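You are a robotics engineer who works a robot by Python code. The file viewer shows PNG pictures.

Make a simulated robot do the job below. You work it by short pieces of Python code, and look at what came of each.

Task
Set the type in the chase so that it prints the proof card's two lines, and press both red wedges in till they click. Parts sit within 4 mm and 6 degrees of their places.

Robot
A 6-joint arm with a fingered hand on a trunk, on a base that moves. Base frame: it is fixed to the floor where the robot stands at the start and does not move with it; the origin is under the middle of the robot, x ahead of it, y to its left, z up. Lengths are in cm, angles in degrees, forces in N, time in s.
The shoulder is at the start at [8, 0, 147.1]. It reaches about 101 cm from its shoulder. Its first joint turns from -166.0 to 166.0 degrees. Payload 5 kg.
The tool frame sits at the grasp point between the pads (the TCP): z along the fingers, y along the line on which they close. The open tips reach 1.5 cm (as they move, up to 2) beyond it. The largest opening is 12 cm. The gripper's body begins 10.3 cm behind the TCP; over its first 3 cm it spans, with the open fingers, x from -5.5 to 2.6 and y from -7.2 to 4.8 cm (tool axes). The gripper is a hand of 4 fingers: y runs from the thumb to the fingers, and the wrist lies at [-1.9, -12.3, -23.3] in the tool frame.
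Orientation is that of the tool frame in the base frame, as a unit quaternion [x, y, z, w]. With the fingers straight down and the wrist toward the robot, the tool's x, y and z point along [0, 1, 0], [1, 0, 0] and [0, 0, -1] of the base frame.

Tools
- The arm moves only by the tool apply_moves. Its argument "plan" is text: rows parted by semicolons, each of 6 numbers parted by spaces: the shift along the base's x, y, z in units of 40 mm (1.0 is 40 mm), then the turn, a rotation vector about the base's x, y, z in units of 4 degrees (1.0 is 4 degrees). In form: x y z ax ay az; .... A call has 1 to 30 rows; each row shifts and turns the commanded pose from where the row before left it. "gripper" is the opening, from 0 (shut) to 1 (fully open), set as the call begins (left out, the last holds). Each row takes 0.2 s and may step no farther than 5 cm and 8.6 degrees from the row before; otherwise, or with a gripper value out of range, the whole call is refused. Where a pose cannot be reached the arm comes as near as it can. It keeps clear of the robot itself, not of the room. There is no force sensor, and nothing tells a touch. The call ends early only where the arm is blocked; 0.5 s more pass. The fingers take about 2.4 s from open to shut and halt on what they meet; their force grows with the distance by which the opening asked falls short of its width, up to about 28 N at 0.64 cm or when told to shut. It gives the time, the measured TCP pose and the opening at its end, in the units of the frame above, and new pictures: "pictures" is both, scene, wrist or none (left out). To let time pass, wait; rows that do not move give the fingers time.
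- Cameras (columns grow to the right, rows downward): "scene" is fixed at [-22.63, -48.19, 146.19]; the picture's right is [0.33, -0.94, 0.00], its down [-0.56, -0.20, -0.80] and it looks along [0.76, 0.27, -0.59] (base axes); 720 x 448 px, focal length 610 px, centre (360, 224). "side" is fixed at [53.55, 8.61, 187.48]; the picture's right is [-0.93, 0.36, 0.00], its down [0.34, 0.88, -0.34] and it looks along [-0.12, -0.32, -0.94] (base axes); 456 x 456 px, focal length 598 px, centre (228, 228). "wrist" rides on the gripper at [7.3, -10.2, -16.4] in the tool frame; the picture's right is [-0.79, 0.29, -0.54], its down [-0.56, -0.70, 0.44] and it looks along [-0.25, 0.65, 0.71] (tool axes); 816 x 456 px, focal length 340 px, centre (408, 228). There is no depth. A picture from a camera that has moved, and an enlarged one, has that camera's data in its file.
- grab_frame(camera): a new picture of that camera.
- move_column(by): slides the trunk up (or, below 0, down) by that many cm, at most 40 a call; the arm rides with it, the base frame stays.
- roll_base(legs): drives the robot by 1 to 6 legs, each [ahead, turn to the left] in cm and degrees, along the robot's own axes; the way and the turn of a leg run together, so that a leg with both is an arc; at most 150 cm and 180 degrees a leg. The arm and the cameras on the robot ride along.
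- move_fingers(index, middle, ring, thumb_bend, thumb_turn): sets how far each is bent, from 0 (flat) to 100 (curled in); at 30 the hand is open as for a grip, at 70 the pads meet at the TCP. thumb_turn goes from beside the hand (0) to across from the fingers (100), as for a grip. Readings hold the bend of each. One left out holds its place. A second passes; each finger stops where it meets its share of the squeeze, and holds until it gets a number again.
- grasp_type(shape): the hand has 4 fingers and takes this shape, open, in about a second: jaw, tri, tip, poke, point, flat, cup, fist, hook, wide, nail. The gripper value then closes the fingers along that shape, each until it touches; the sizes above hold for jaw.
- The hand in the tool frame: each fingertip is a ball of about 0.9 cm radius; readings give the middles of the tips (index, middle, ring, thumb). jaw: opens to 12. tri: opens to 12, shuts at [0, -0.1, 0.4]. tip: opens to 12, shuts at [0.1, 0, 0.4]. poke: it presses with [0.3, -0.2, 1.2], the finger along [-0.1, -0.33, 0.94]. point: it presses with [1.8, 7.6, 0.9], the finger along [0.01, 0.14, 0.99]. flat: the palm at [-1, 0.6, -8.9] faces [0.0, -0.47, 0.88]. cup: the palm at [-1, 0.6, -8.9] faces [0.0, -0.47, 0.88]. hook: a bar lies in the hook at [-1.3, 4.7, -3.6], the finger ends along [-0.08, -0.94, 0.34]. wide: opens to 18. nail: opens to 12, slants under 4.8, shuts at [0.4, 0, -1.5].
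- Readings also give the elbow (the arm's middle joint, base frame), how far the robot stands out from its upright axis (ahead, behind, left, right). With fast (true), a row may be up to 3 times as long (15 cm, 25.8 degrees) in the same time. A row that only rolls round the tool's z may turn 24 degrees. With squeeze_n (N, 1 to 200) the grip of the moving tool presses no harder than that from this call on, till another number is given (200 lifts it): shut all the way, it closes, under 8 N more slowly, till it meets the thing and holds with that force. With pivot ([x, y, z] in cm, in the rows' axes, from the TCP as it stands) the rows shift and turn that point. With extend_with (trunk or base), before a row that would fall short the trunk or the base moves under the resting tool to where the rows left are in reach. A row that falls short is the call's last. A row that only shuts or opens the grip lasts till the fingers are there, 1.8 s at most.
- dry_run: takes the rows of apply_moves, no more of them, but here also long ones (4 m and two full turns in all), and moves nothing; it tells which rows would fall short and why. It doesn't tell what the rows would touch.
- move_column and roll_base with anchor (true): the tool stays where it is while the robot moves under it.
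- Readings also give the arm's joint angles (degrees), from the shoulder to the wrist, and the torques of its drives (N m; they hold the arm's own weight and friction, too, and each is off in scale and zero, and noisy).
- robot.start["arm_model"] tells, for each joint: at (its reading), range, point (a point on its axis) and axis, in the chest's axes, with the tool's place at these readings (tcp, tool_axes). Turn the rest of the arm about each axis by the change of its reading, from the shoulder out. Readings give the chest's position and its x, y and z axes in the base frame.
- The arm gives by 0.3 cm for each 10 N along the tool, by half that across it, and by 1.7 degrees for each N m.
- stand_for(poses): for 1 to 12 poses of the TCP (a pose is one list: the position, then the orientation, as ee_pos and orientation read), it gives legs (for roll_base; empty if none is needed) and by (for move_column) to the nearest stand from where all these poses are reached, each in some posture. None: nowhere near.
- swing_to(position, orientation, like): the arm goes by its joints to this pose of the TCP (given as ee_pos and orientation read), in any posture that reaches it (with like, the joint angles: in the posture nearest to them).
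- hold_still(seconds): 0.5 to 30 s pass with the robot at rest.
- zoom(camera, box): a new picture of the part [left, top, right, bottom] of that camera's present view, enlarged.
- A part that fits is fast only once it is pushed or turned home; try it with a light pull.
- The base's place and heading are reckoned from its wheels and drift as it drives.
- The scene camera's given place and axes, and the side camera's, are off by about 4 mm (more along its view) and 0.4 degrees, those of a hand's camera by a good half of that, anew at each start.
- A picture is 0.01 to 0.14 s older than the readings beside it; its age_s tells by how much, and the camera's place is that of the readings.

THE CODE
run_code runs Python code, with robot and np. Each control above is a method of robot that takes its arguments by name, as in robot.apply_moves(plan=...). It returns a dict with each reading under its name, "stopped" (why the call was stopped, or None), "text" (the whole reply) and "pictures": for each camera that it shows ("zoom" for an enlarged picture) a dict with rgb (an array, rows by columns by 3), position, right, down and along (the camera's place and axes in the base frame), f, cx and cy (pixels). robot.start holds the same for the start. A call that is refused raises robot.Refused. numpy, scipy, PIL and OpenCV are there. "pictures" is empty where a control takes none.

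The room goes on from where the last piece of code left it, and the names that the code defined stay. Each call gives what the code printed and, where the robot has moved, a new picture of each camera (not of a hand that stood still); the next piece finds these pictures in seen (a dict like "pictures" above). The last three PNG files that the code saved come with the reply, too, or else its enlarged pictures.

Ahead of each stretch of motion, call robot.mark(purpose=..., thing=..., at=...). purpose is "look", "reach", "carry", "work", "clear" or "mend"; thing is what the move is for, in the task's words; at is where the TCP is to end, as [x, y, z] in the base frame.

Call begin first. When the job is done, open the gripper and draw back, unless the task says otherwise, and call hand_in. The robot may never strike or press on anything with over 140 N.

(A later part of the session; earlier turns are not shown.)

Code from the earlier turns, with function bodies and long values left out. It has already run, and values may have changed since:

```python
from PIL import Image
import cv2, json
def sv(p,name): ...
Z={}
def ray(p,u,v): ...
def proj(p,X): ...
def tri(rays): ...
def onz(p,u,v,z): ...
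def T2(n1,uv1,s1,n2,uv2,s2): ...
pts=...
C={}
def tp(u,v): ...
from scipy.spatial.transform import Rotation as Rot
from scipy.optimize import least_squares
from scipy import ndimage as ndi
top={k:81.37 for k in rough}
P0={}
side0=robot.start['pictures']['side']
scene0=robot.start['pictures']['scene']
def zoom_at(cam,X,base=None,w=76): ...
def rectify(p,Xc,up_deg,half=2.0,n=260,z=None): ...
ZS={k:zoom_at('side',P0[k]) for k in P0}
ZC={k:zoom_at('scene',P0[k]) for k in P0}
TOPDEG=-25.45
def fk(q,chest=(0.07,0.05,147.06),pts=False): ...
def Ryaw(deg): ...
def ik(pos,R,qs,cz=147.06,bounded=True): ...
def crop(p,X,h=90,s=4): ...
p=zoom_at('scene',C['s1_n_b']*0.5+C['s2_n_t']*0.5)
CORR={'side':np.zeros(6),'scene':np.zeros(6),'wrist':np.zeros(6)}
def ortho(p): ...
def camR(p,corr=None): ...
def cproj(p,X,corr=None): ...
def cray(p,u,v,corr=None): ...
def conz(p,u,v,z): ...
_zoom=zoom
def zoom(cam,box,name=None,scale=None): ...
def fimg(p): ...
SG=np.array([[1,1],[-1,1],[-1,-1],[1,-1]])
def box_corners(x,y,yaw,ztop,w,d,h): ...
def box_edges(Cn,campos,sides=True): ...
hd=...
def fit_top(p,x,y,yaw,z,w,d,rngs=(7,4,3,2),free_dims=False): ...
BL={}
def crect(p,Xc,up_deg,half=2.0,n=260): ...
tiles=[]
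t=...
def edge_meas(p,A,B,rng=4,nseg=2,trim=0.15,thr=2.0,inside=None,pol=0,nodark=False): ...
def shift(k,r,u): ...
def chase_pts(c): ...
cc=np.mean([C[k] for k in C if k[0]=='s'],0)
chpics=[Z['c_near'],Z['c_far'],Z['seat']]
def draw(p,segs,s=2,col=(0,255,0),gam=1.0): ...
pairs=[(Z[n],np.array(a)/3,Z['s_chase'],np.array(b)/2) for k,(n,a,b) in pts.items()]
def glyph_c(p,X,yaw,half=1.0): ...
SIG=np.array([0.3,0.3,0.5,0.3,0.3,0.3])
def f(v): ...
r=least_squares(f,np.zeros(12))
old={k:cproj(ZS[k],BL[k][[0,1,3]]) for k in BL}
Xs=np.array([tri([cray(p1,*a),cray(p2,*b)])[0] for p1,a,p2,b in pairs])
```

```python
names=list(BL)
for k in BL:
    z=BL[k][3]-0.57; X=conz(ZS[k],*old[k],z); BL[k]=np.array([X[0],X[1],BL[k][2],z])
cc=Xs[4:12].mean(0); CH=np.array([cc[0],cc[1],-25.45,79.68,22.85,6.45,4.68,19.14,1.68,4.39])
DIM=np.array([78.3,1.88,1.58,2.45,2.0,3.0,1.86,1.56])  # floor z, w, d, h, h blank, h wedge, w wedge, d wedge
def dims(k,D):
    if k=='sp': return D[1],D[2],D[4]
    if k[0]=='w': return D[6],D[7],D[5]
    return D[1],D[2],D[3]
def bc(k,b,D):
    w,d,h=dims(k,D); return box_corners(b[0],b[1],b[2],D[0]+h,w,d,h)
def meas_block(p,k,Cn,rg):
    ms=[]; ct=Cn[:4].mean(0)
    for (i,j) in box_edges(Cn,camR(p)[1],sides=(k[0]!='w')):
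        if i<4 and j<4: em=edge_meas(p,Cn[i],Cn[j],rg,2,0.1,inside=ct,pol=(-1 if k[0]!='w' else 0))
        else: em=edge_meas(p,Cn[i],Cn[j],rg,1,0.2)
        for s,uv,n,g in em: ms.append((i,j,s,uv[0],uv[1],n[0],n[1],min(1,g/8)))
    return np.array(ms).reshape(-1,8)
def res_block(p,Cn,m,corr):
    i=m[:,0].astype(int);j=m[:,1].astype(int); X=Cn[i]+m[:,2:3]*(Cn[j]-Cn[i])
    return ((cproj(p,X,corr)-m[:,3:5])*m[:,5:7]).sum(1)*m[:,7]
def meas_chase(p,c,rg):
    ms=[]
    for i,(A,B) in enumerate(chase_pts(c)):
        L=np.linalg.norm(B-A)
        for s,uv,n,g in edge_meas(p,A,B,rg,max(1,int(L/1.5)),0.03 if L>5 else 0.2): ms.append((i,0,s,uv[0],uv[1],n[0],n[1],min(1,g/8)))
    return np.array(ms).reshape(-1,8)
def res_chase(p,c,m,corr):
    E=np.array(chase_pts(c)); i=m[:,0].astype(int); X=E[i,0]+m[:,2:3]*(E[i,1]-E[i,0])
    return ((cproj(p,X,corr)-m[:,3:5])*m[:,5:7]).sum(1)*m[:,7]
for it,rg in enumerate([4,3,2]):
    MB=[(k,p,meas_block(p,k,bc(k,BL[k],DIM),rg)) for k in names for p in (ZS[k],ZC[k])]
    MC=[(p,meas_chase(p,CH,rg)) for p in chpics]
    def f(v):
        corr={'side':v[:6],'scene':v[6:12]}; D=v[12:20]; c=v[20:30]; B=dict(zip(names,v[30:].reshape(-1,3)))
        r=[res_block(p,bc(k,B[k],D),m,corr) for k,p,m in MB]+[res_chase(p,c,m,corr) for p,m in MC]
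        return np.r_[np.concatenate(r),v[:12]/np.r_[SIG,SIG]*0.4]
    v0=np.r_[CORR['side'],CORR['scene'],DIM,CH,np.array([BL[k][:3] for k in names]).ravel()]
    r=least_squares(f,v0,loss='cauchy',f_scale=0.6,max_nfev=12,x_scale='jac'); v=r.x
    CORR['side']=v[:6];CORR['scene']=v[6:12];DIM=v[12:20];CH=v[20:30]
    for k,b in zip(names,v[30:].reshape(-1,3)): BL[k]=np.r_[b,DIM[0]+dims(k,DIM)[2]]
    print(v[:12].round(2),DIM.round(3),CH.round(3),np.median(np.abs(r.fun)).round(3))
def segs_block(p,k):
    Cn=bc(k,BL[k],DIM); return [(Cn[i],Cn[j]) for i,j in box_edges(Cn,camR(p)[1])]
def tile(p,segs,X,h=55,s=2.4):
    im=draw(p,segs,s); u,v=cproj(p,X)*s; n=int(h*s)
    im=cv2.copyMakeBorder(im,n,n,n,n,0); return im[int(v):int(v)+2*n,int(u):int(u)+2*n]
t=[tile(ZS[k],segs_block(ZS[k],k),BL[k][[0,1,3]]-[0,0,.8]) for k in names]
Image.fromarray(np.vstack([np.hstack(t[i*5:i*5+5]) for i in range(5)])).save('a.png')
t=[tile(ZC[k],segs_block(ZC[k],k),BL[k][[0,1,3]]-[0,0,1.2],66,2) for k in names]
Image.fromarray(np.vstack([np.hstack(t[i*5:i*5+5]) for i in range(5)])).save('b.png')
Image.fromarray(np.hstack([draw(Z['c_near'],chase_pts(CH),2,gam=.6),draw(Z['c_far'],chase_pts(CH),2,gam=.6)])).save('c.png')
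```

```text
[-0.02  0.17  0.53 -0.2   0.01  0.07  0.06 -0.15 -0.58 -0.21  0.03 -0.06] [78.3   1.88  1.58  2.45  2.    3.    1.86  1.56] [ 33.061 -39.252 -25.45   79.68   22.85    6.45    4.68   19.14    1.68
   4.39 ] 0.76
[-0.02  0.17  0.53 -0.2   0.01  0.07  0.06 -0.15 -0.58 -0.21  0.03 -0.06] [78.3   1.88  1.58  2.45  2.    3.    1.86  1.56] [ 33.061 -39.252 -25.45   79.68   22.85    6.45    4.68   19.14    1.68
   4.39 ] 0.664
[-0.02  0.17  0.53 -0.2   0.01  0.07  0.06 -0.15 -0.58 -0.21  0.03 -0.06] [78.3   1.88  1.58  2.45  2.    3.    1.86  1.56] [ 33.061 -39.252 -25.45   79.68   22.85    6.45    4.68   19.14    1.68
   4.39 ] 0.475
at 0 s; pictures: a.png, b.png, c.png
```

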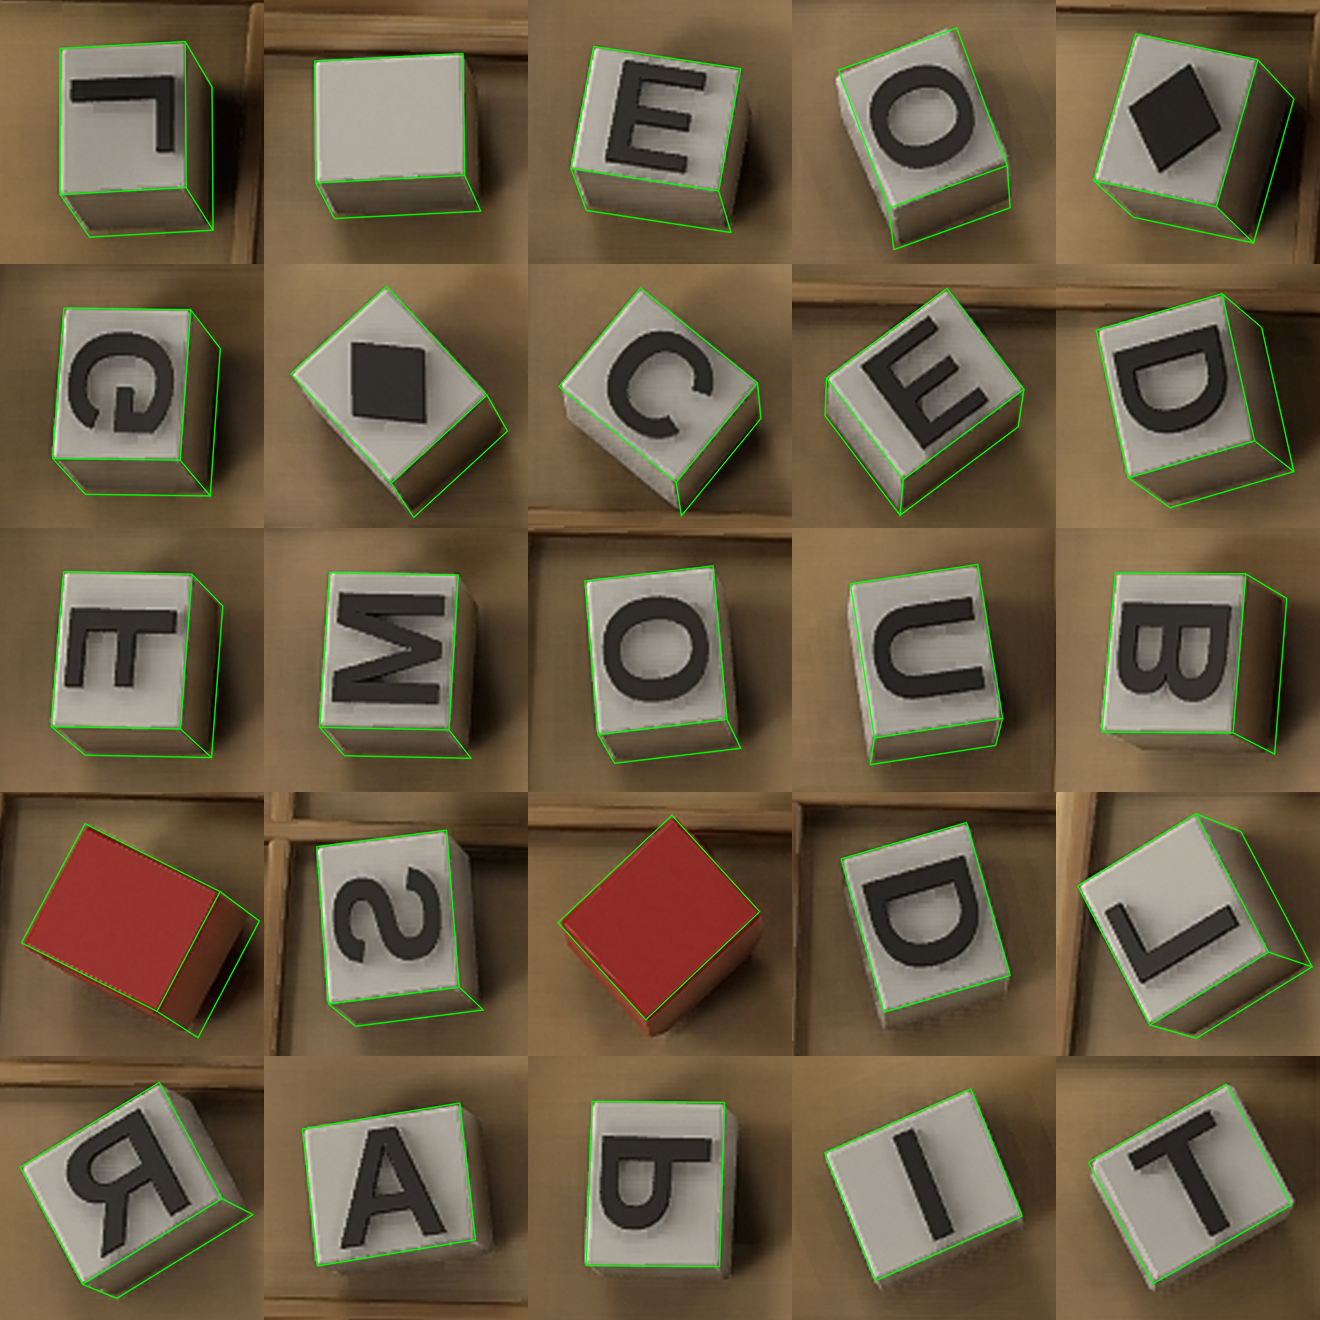

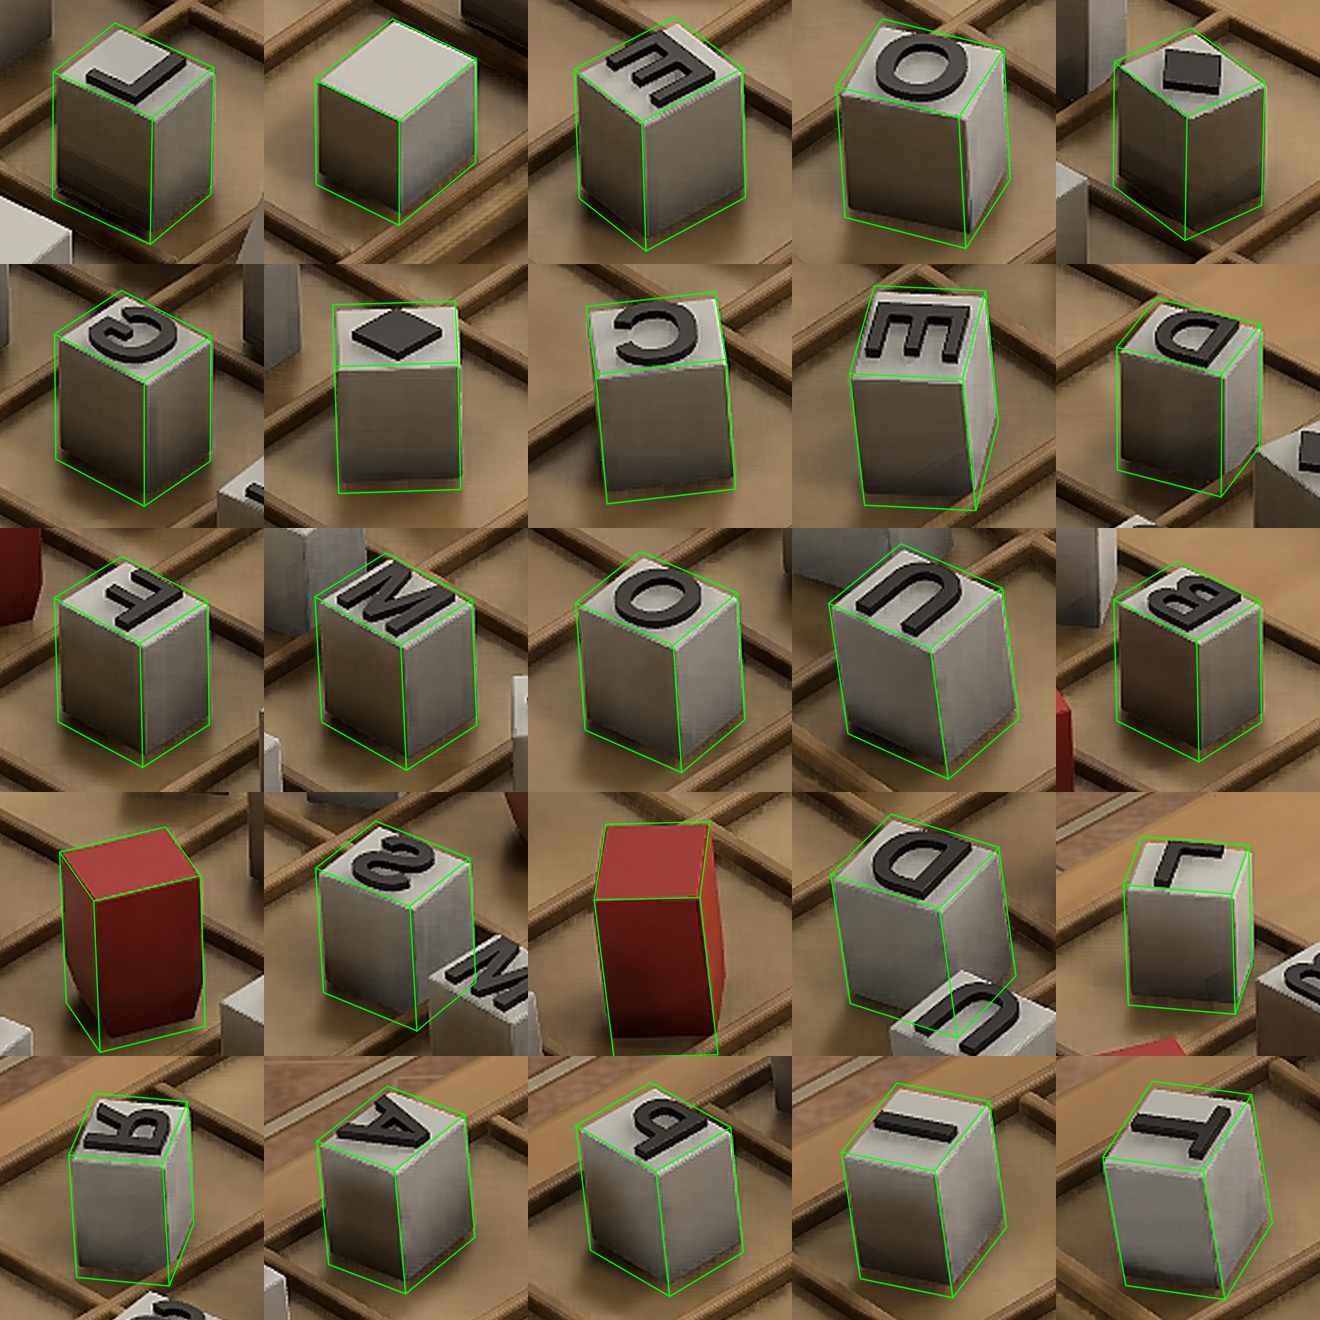

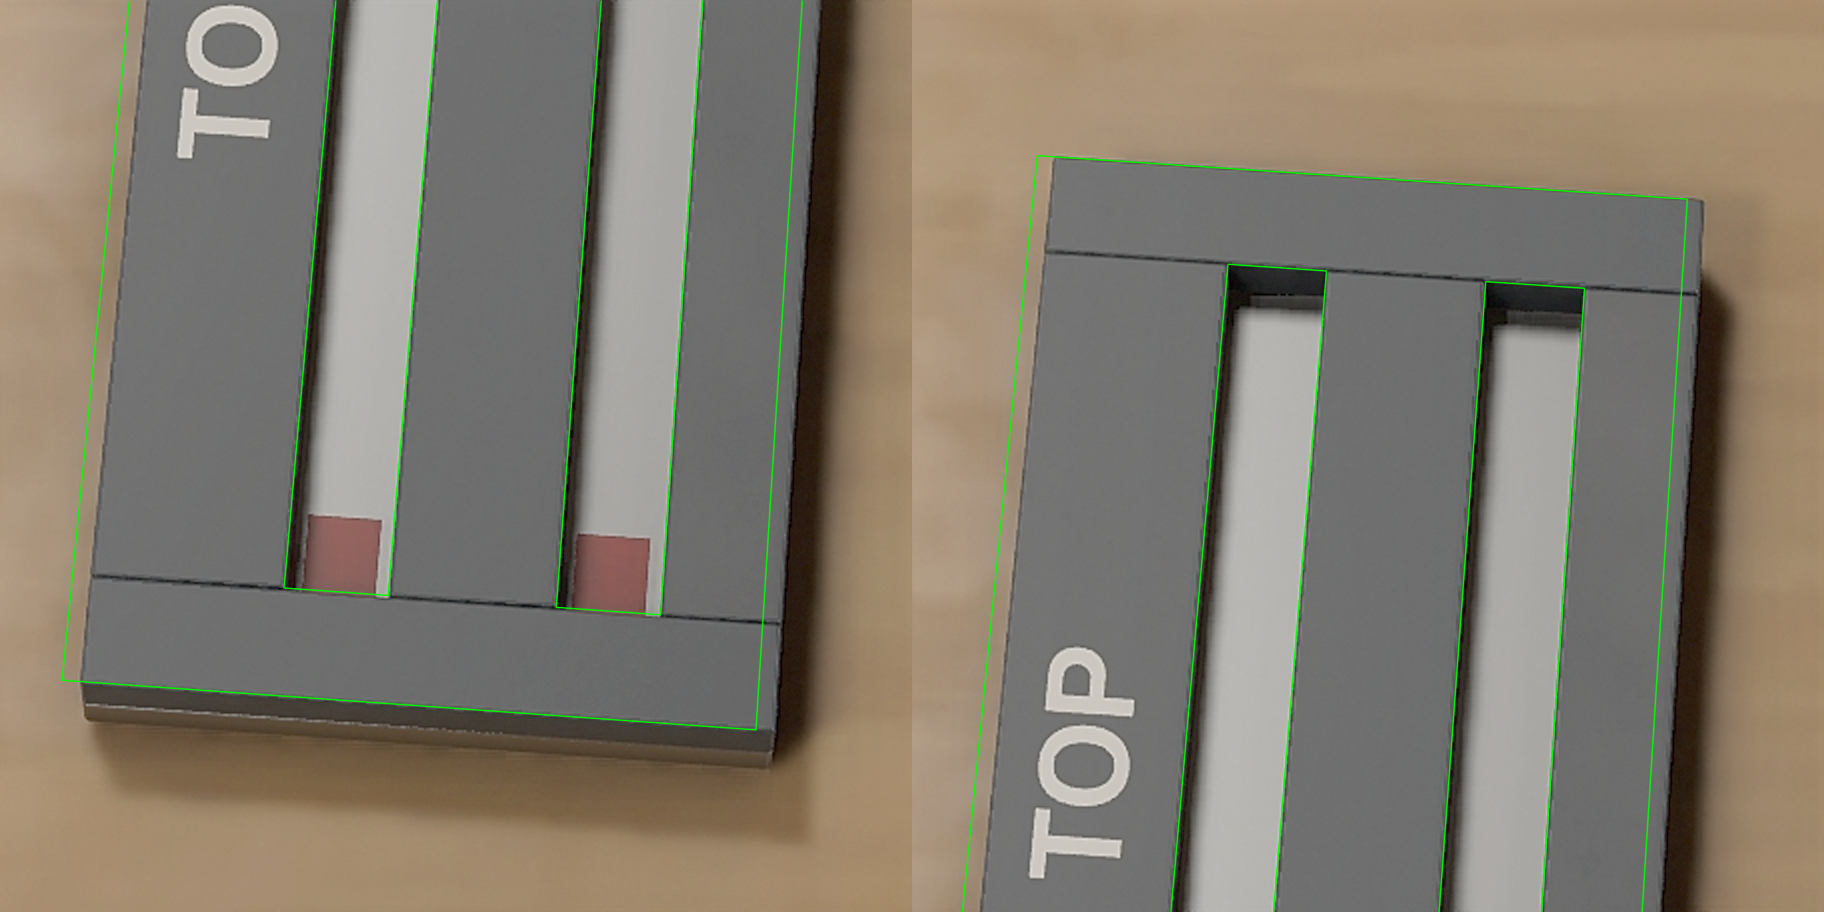

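```python
def gn(f,v0,nprior=0,iters=5,c=0.6,eps=1e-4,ret_cov=False):
    v=np.array(v0,float); r=f(v)
    for it in range(iters):
        if it%3==0:
            J=np.stack([(f(v+eps*e)-r)/eps for e in np.eye(len(v))],1)
        w=1/(1+(r/c)**2)
        if nprior: w[-nprior:]=1
        H=J.T@(J*w[:,None]); v=v-np.linalg.solve(H+1e-6*np.eye(len(v)),J.T@(w*r)); r=f(v)
    if ret_cov: return v,r,np.linalg.inv(H+1e-6*np.eye(len(v)))
    return v,r
DIM=np.array([78.48,1.88,1.58,2.2,1.8,2.8,1.86,1.56]); CH[5]=6.15; CH[6]=4.96
def box_edges(Cn,campos,sides=True,lim=0.07):
    c=Cn.mean(0); E=[(i,(i+1)%4) for i in range(4)]
    if sides:
        vis=[]
        for i in range(4):
            j=(i+1)%4; m=(Cn[i]+Cn[j]+Cn[i+4]+Cn[j+4])/4; n=(m-c)/np.linalg.norm(m-c); v=campos-m
            vis.append(n@v/np.linalg.norm(v)>lim)
        for i in range(4):
            if vis[i]: E.append((i+4,(i+1)%4+4))
            if vis[i] or vis[i-1]: E.append((i,i+4))
    return E
for it,rg in enumerate([3,2.5,2]):
    MB=[(k,p,meas_block(p,k,bc(k,BL[k],DIM),rg)) for k in names for p in (ZS[k],ZC[k])]
    MC=[(p,meas_chase(p,CH,rg)) for p in chpics]
    def f(v):
        corr={'side':v[:6],'scene':v[6:12]}; D=v[12:20]; c=v[20:30]; B=dict(zip(names,v[30:].reshape(-1,3)))
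        r=[res_block(p,bc(k,B[k],D),m,corr) for k,p,m in MB]+[res_chase(p,c,m,corr) for p,m in MC]
        return np.r_[np.concatenate(r),v[:12]/np.r_[SIG,SIG]*0.4]
    v0=np.r_[CORR['side'],CORR['scene'],DIM,CH,np.array([BL[k][:3] for k in names]).ravel()]
    v,r=gn(f,v0,12)
    CORR['side']=v[:6];CORR['scene']=v[6:12];DIM=v[12:20];CH=v[20:30]
    for k,b in zip(names,v[30:].reshape(-1,3)): BL[k]=np.r_[b,DIM[0]+dims(k,DIM)[2]]
    print(v[:12].round(2),DIM.round(3),CH.round(3),np.median(np.abs(r)).round(3))
t=[tile(ZC[k],segs_block(ZC[k],k),BL[k][[0,1,3]]-[0,0,1.2],66,2) for k in names]
Image.fromarray(np.vstack([np.hstack(t[i*5:i*5+5]) for i in range(5)])).save('b.png')
for k in names: print(k,BL[k].round(2))
```

```text
[ 0.07  0.24  0.48 -0.13 -0.15  0.25  0.17 -0.16 -0.53 -0.18  0.09 -0.02] [78.524  1.866  1.57   2.118  1.745  2.75   1.829  1.555] [ 33.216 -39.395 -25.552  79.674  22.911   6.178   4.978  19.246   1.697
   4.388] 0.211
[ 0.07  0.24  0.48 -0.13 -0.15  0.26  0.17 -0.16 -0.53 -0.18  0.09 -0.02] [78.522  1.866  1.571  2.116  1.744  2.75   1.827  1.555] [ 33.218 -39.4   -25.55   79.67   22.912   6.178   4.978  19.246   1.697
   4.389] 0.208
[ 0.07  0.24  0.48 -0.14 -0.15  0.25  0.17 -0.16 -0.52 -0.18  0.09 -0.02] [78.522  1.866  1.571  2.116  1.744  2.751  1.826  1.555] [ 33.217 -39.393 -25.546  79.671  22.911   6.178   4.977  19.246   1.698
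   4.389] 0.211
L1 [ 60.68 -21.12 -18.38  80.64]
sp [  56.54  -20.27 -108.53   80.27]
E1 [ 52.69 -17.23  59.47  80.64]
O1 [ 47.61 -15.39   2.87  80.64]
d1 [ 67.09 -19.31 -33.8   80.64]
G [ 63.53 -17.49 -22.57  80.64]
d2 [ 58.91 -15.    22.52  80.64]
C [ 49.83 -10.9   28.76  80.64]
E2 [ 44.33 -10.24 105.48  80.64]
D1 [ 69.54 -16.14  -4.88  80.64]
F [ 65.22 -13.44 -22.71  80.64]
M [ 60.42 -11.44 -22.49  80.64]
O2 [ 56.06 -10.01 -14.65  80.64]
U [ 45.49  -4.72 167.24  80.64]
B [ 71.7  -11.39 -22.72  80.64]
w2 [  67.16   -9.84 -136.86   81.27]
S [ 62.61  -8.65 -13.68  80.64]
w1 [ 51.76  -3.86 -68.55  81.27]
D2 [48.37 -2.24 -4.67 80.64]
L2 [  74.15   -7.93 -169.72   80.64]
R [ 67.72  -5.83 -79.81  80.64]
A [  63.62   -2.37 -102.18   80.64]
P [ 59.    -1.34 -22.72  80.64]
I [ 53.81   1.28 -88.06  80.64]
T [ 48.52   2.61 -82.36  80.64]
at 0 s; pictures: b.png
```

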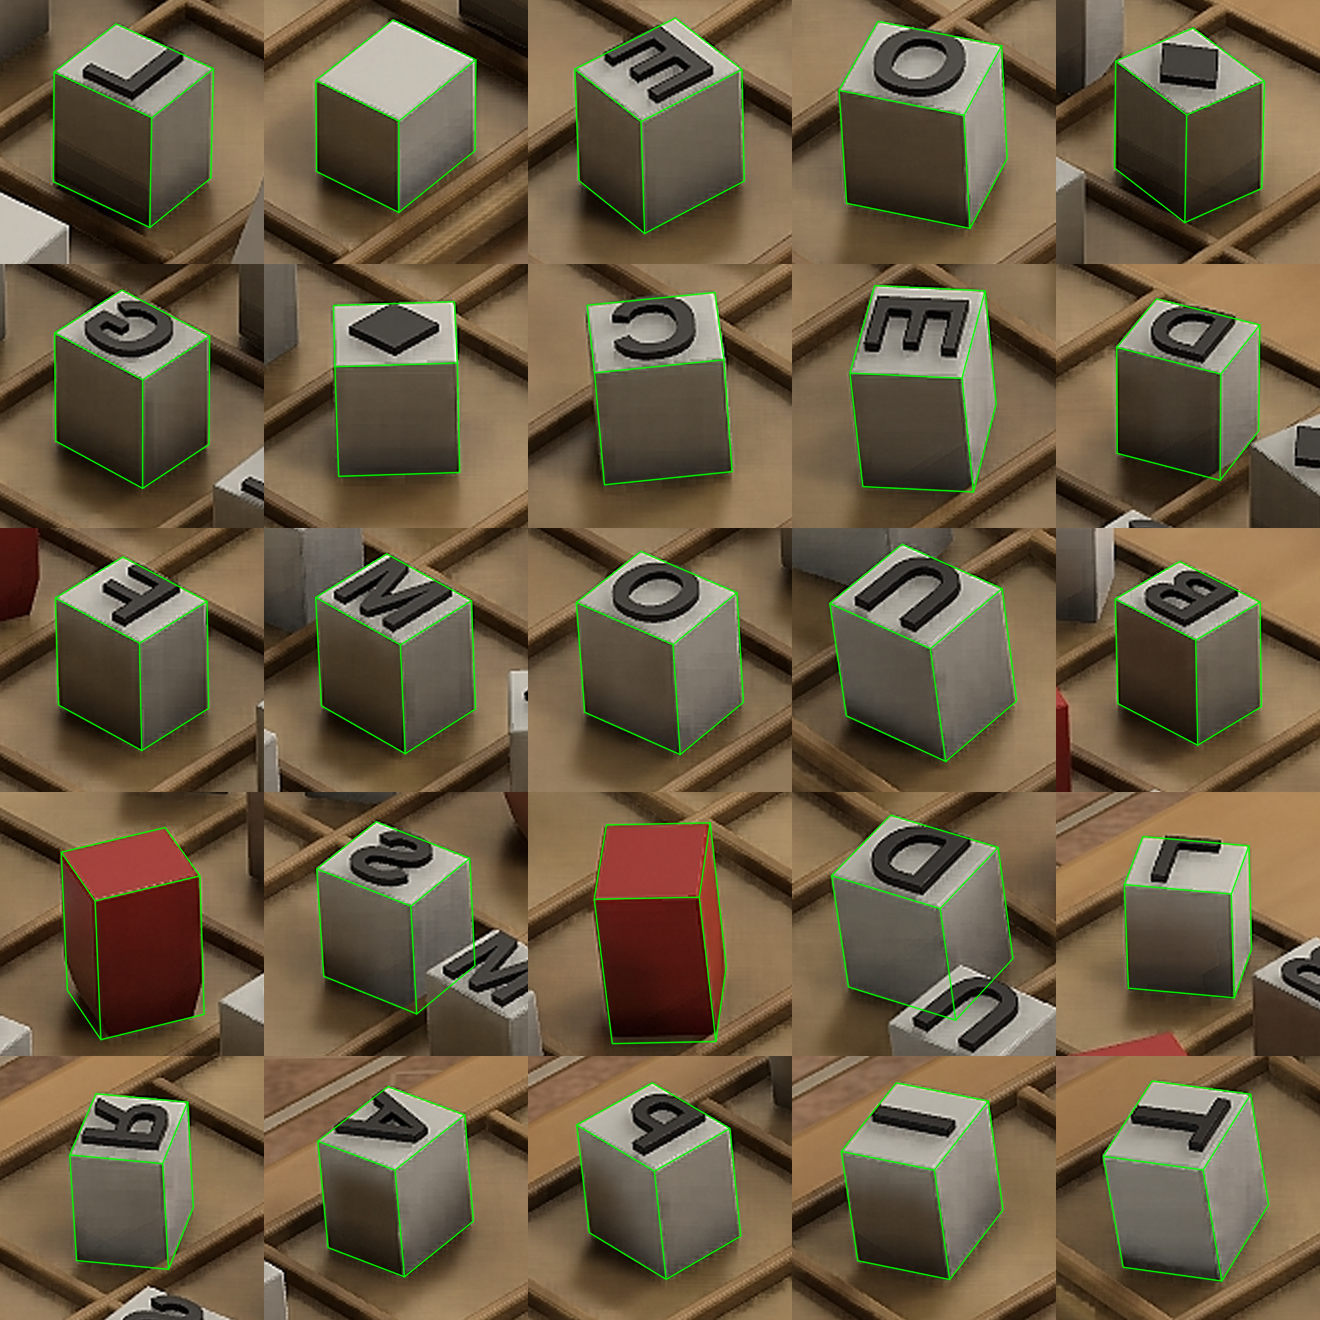

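```python
def state(r):
    return dict(pos=np.array(r['ee_pos']),R=Rot.from_quat(r['orientation']).as_matrix(),tips=np.array(r['fingertips']),q=np.array(r['joint angles']),w=r['grip_width'],chest=np.array(r['chest position']),tq=np.array(r['joint torques']))
S0=state(robot.start)
w0=robot.start['pictures']['wrist']; w0['cam']='wrist'
print({k:v for k,v in w0.items() if k!='rgb'})
pw=zoom('wrist',[470,380,606,456]); WP=[(pw,['L2','B'])]
print({k:v for k,v in pw.items() if k!='rgb'})
Image.fromarray(draw(pw,sum([segs_block(pw,k) for k in ['L2','B','R','D1','w2']],[]),2)).save('a.png')
tipsW=S0['pos']+S0['tips']@S0['R'].T
ps=zoom('scene',[60,0,190,81]); H0=ps
def draw_tips(p,tw,s=2,im=None):
    if im is None: im=draw(p,[],s)
    R,t=camR(p)
    for X in tw:
        u,v=cproj(p,X)*s-0.5; rr=0.9*p['f']/np.linalg.norm(X-t)*s/((X-t)@R[:,2]/np.linalg.norm(X-t))
        cv2.circle(im,(int(u*16),int(v*16)),int(rr*16),(255,0,0),1,cv2.LINE_AA,4)
    return im
Image.fromarray(draw_tips(ps,tipsW)).save('b.png')
pw2=zoom('wrist',[380,180,516,256])
Image.fromarray(draw_tips(pw2,tipsW)).save('c.png')
```

```text
{'position': array([ 54.75,  37.08, 120.61]), 'right': array([ 0.2894, -0.7881,  0.5433]), 'down': array([-0.7002, -0.5613, -0.4412]), 'along': array([ 0.6527, -0.2526, -0.7142]), 'f': 340.4, 'cx': 408.0, 'cy': 228.0, 'age_s': 0.034, 'cam': 'wrist'}
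{'position': array([ 54.75,  37.08, 120.61]), 'right': array([ 0.2894, -0.7881,  0.5433]), 'down': array([-0.7002, -0.5613, -0.4412]), 'along': array([ 0.6527, -0.2526, -0.7142]), 'f': 2042.7, 'cx': -372.0, 'cy': -912.0, 'age_s': 0.034, 'cam': 'wrist'}
at 0 s; pictures: a.png, b.png, c.png
```

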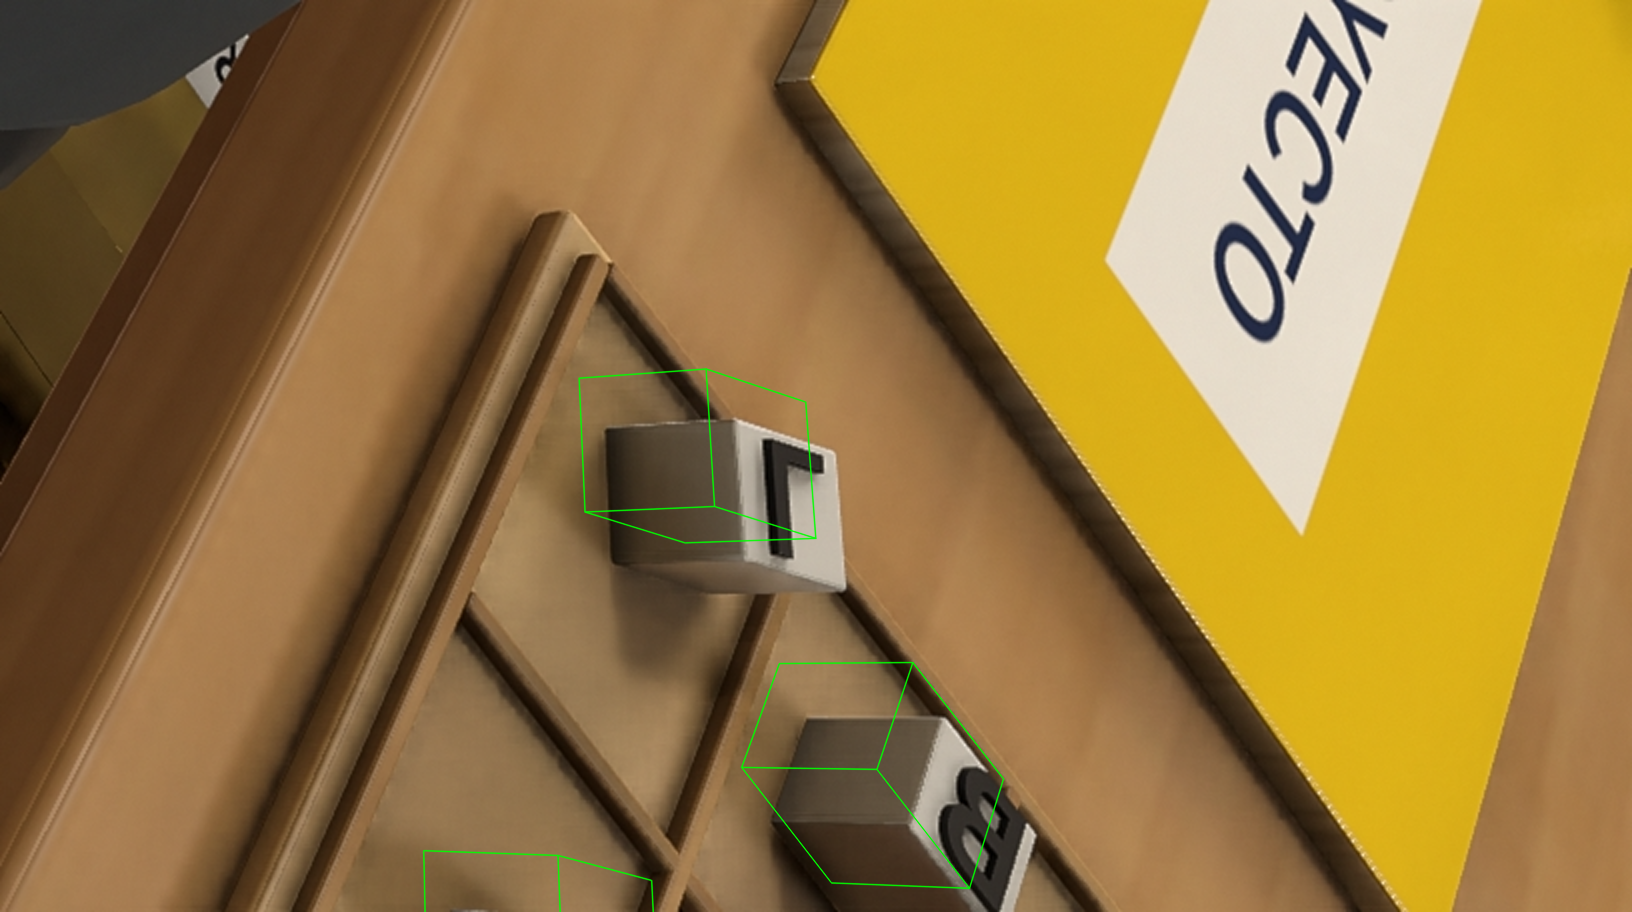

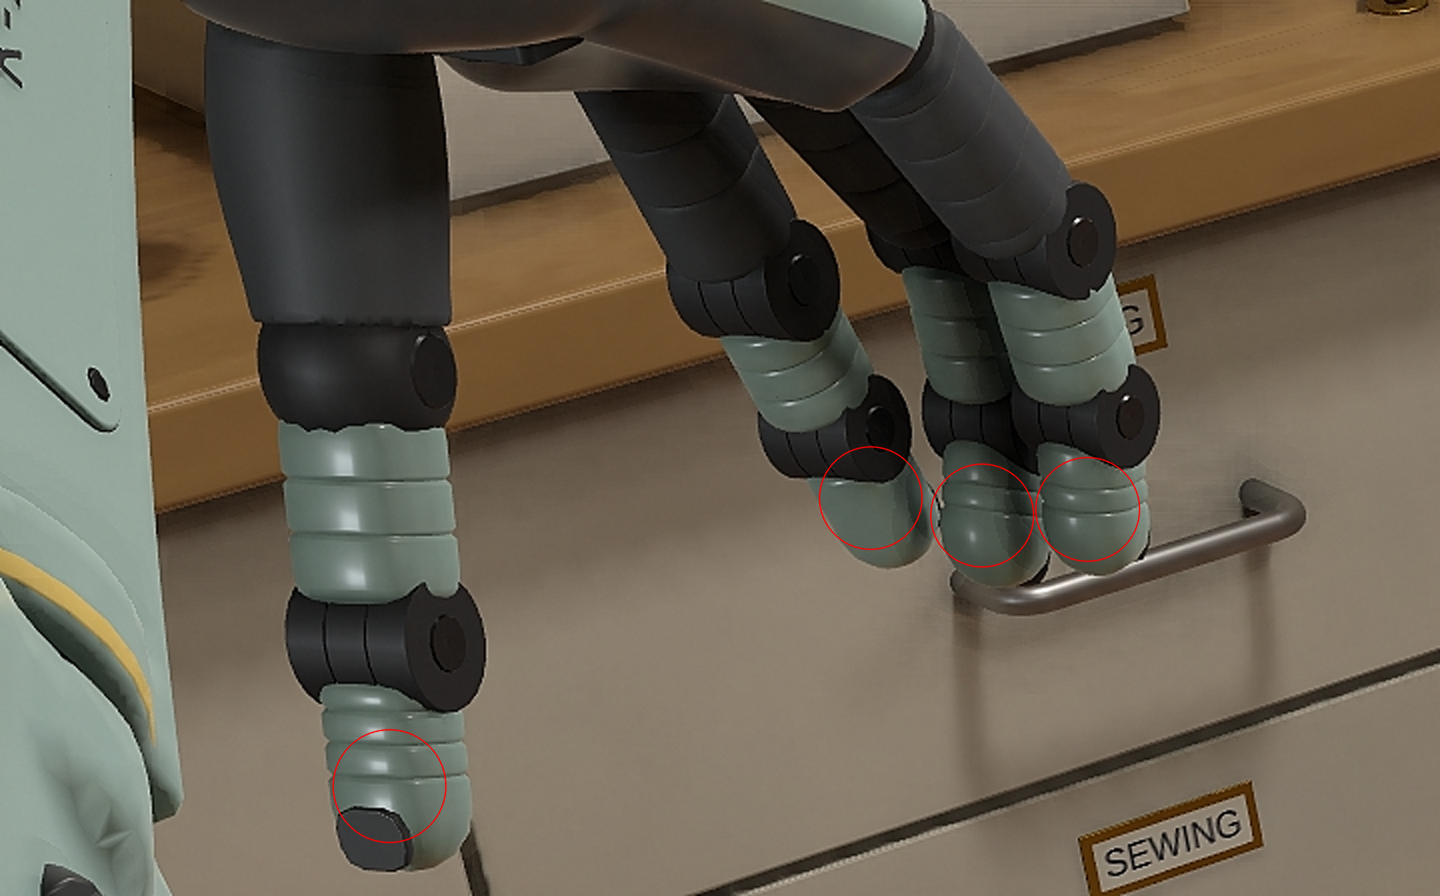

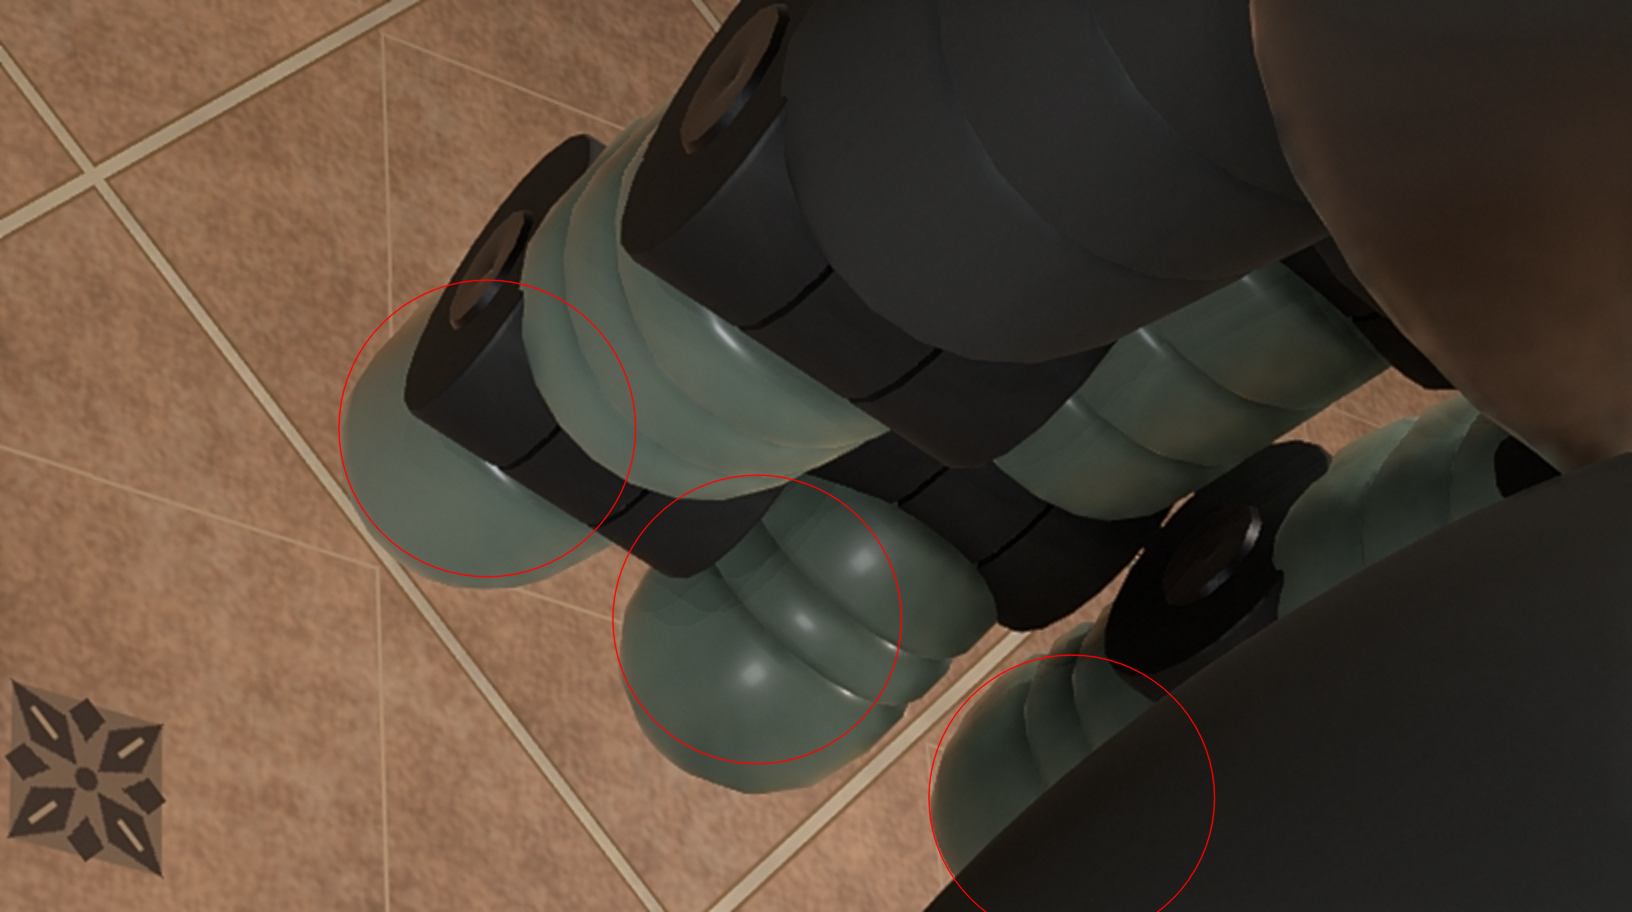

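```python
from scipy.interpolate import BSpline
def Rof(yaw,tilt=0,roll=0): return Ryaw(yaw)@Rot.from_euler('yx',[tilt,roll],degrees=True).as_matrix()
CMD=np.array([65.0,29.8,104.2,0.0,0.0])   # x,y,z,yaw,tilt as commanded
LOG=[]; ST=S0
def dense(wps,rad=3.0):
    """polyline through 5-D waypoints with rounded corners"""
    W=np.array([1,1,1,0.5,0.5]); P=[np.array(w,float) for w in wps]
    P=[P[0]]+[P[i] for i in range(1,len(P)) if np.linalg.norm((P[i]-P[i-1])*W)>1e-6]
    if len(P)==1: return np.array([P[0],P[0]])
    out=[P[0]]
    for i in range(1,len(P)-1):
        la=np.linalg.norm((P[i]-P[i-1])*W); lb=np.linalg.norm((P[i+1]-P[i])*W)
        r=rad[i-1] if np.ndim(rad) else rad
        a=P[i]+(P[i-1]-P[i])*min(0.5,r/la); b=P[i]+(P[i+1]-P[i])*min(0.5,r/lb)
        out+=list(np.linspace(out[-1],a,20)[1:])
        for t in np.linspace(0,1,16)[1:]: out.append((1-t)**2*a+2*t*(1-t)*P[i]+t*t*b)
    out+=list(np.linspace(out[-1],P[-1],20)[1:])
    return np.array(out)
def sample(D,vmax=4.4,wmax=8.0,acc=0.3,end=None):
    d=np.diff(D,axis=0); c=np.maximum(np.linalg.norm(d[:,:3],axis=1)/vmax,np.linalg.norm(d[:,3:],axis=1)/wmax)+1e-9
    s=np.r_[0,np.cumsum(c)]; L=s[-1]
    for n in range(1,200):
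        i=np.arange(n); v=np.minimum(1,np.minimum((i+0.7)*acc,(n-i-0.5)*acc))
        if v.sum()>=L: break
    ss=np.cumsum(v)/v.sum()*L
    return np.stack([np.interp(ss,s,D[:,j]) for j in range(5)],1)
def rows_of(poses,start):
    rows=[]; p=start
    for q in poses:
        dr=Rot.from_matrix(Rof(*q[3:])@Rof(*p[3:]).T).as_rotvec(degrees=True)
        rows.append(np.r_[(q[:3]-p[:3])/4,dr/4]); p=q
    return rows
def txt(rows): return '; '.join(' '.join('%.5f'%x for x in r) for r in rows)
def ypr(R):
    yaw=np.degrees(np.arctan2(R[1,1],R[0,1])); e=Rot.from_matrix(Ryaw(yaw).T@R).as_rotvec(degrees=True); return yaw,e[1],e[0]
def report(r,quiet=False):
    global ST
    ST=state(r); y,t,ro=ypr(ST['R'])
    if not quiet or r['stopped']:
        print('t %.1f'%r['time_s'],'pos',ST['pos'],'err',(ST['pos']-CMD[:3]).round(2),'yaw err %.2f tilt %.2f roll %.2f'%((y-CMD[3]+180)%360-180,t,ro),'w',ST['w'],'chest z',ST['chest'][2],'stopped',r['stopped'])
    LOG.append((CMD.copy(),ST))
def run(poses,quiet=False,**kw):
    global CMD
    poses=np.array(poses,float)
    for i in range(0,len(poses),30):
        ch=poses[i:i+30]; r=robot.apply_moves(plan=txt(rows_of(ch,CMD)),**kw); CMD=ch[-1].copy(); kw.pop('gripper',None)
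        report(r,quiet)
        if r['stopped']: print(r['text']); raise RuntimeError('stopped')
    return r
def path(wps,rad=3.0,**kw): return sample(dense([CMD]+list(wps),rad),**kw)
b=BL['d2']; goal=[b[0],b[1],85.6,b[2],0]
pp=path([[62,0,95,15,0],goal],8)
print(len(pp)); print(robot.dry_run(plan=txt(rows_of(pp,CMD)))['text'])
robot.mark(purpose='reach',thing='type: first diamond',at=[b[0],b[1],80.6])
r=robot.grasp_type(shape='tip'); print(r['text'])
r=run(pp,gripper=2.7/12); print(r['text'])
```

```text
15
every row is in reach
fingertips at the last pose, as now bent (base frame): [[64.8, -11.7, 85.1], [65.8, -13.7, 85.0], [66.6, -15.7, 85.5], [52.5, -17.6, 85.3]]
time_s: 0.9
ee_pos: [65.02, 29.79, 104.21]
orientation: [0.707, 0.707, 0.0, 0.0]
grip_width: 11.65
shape: tip
bend: [32.0, 90.0, 94.0, 30.0, 97.0]
fingertips: [[0.03, 6.37, 0.55], [-1.26, -0.45, -4.99], [-3.28, -0.8, -6.37], [0.05, -6.93, 0.16]]
joint angles: [-32.0, 26.9, 0.0, 95.5, -18.6, -89.8, 26.5]
joint torques: [-0.15, 24.79, 1.69, 10.0, -0.26, 1.45, 0.28]
elbow: [26.72, 11.53, 112.43]
trunk travel left (down, up): [-75.0, 9.0]
robot x, y, heading: [0.04, -0.21, 0.1]
stands out: [72.6, 29.6, 38.9, 33.8]
chest position: [0.06, 0.05, 147.06]
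chest axes: [[1.0, 0.0, 0.0], [0.0, 1.0, -0.0001], [0.0, 0.0001, 1.0]]
t 4.4 pos [ 58.84 -15.08  85.48] err [-0.07 -0.08 -0.12] yaw err -0.34 tilt 0.22 roll -0.13 w 2.67 chest z 147.06 stopped None
time_s: 4.4
ee_pos: [58.84, -15.08, 85.48]
orientation: [0.558, 0.83, 0.002, -0.001]
grip_width: 2.67
shape: tip
bend: [61.0, 93.0, 95.0, 61.0, 100.0]
fingertips: [[0.12, 2.15, 0.47], [-1.09, -0.36, -5.46], [-3.37, -0.9, -6.5], [0.01, -2.47, 0.39]]
joint angles: [28.3, 10.9, 0.0, 87.1, 29.1, -74.5, -52.4]
joint torques: [-0.34, 19.12, 1.28, 10.42, 1.45, 0.96, 0.23]
elbow: [17.91, -5.09, 107.93]
joints allow a turn about the tool's z of: [200.0, -100.0]
trunk travel left (down, up): [-75.0, 9.0]
robot x, y, heading: [0.04, -0.21, 0.1]
stands out: [64.9, 29.6, 33.8, 33.8]
chest position: [0.06, 0.04, 147.06]
chest axes: [[1.0, 0.0, 0.0], [0.0, 1.0, 0.0], [0.0, 0.0, 1.0]]
at 4 s; pictures: scene, wrist, side
```

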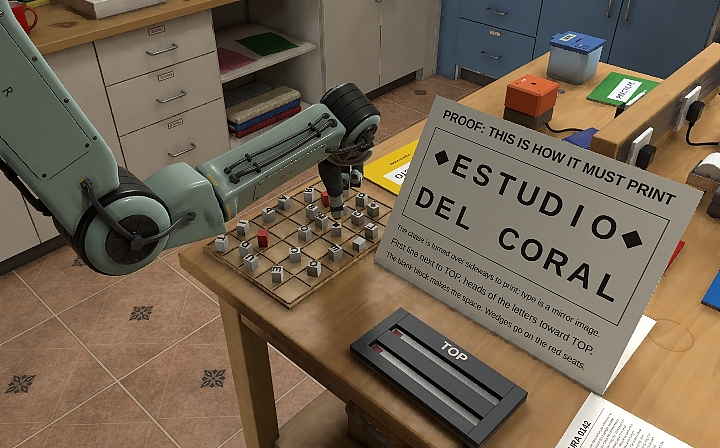

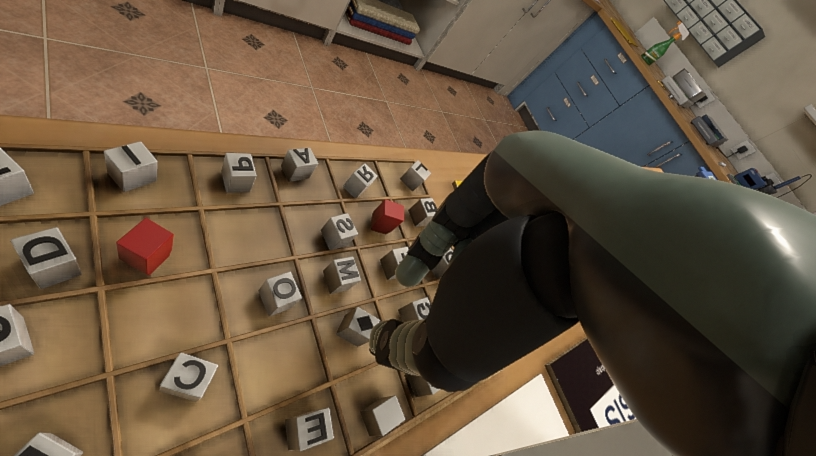

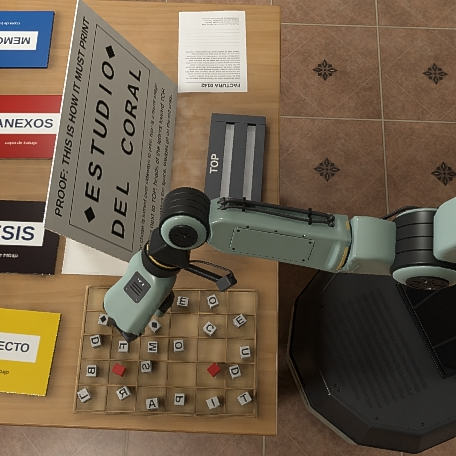

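```python
def wzoom(X,base,w=136):
    u,v=cproj(base,X); hw=w/2; hh=hw*456/816
    u=min(max(u,hw),816-hw); v=min(max(v,hh),456-hh)
    l=int(round(u-hw)); t=int(round(v-hh))
    return zoom('wrist',[l,t,l+int(2*hw),t+int(round(2*hh))])
w1=seen['wrist']; w1['cam']='wrist'
print({k:v for k,v in w1.items() if k!='rgb'})
WA={k:wzoom(BL[k][[0,1,3]]-[0,0,1],w1) for k in ['I','P','A','R','L2','D2','w1','O2','M','S','w2','C','E1','sp','d2']}
print({k:v for k,v in WA['I'].items() if k!='rgb'})
t=[cv2.resize(draw(WA[k],segs_block(WA[k],k),1),None,fx=.6,fy=.6,interpolation=cv2.INTER_AREA) for k in WA]
Image.fromarray(np.vstack([np.hstack(t[i*3:i*3+3]) for i in range(5)])).save('a.png')
def tipsw(S=None):
    S=S or ST; return S['pos']+S['tips']@S['R'].T
ps=zoom_at('scene',ST['pos']); pd=zoom_at('side',ST['pos'])
im1=draw_tips(ps,tipsw()[[0,3]]); im2=draw_tips(pd,tipsw()[[0,3]])
Image.fromarray(np.hstack([im1[:896,300:1200],im2[:896]])).save('b.png')
pw=wzoom(ST['pos'],w1,240); Image.fromarray(draw_tips(pw,tipsw()[[0,3]])).save('c.png')
HA=(ST,ps,pd,pw)
```

```text
{'position': array([ 46.62, -12.29, 102.01]), 'right': array([ 0.5649, -0.6247,  0.5393]), 'down': array([-0.437 , -0.7808, -0.4467]), 'along': array([ 0.7   ,  0.0167, -0.7139]), 'f': 340.4, 'cx': 408.0, 'cy': 228.0, 'age_s': 0.035, 'cam': 'wrist'}
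{'position': array([ 46.62, -12.29, 102.01]), 'right': array([ 0.5649, -0.6247,  0.5393]), 'down': array([-0.437 , -0.7808, -0.4467]), 'along': array([ 0.7   ,  0.0167, -0.7139]), 'f': 2042.7, 'cx': 1992.0, 'cy': 588.0, 'age_s': 0.035, 'cam': 'wrist'}
at 4 s; pictures: a.png, b.png, c.png
```

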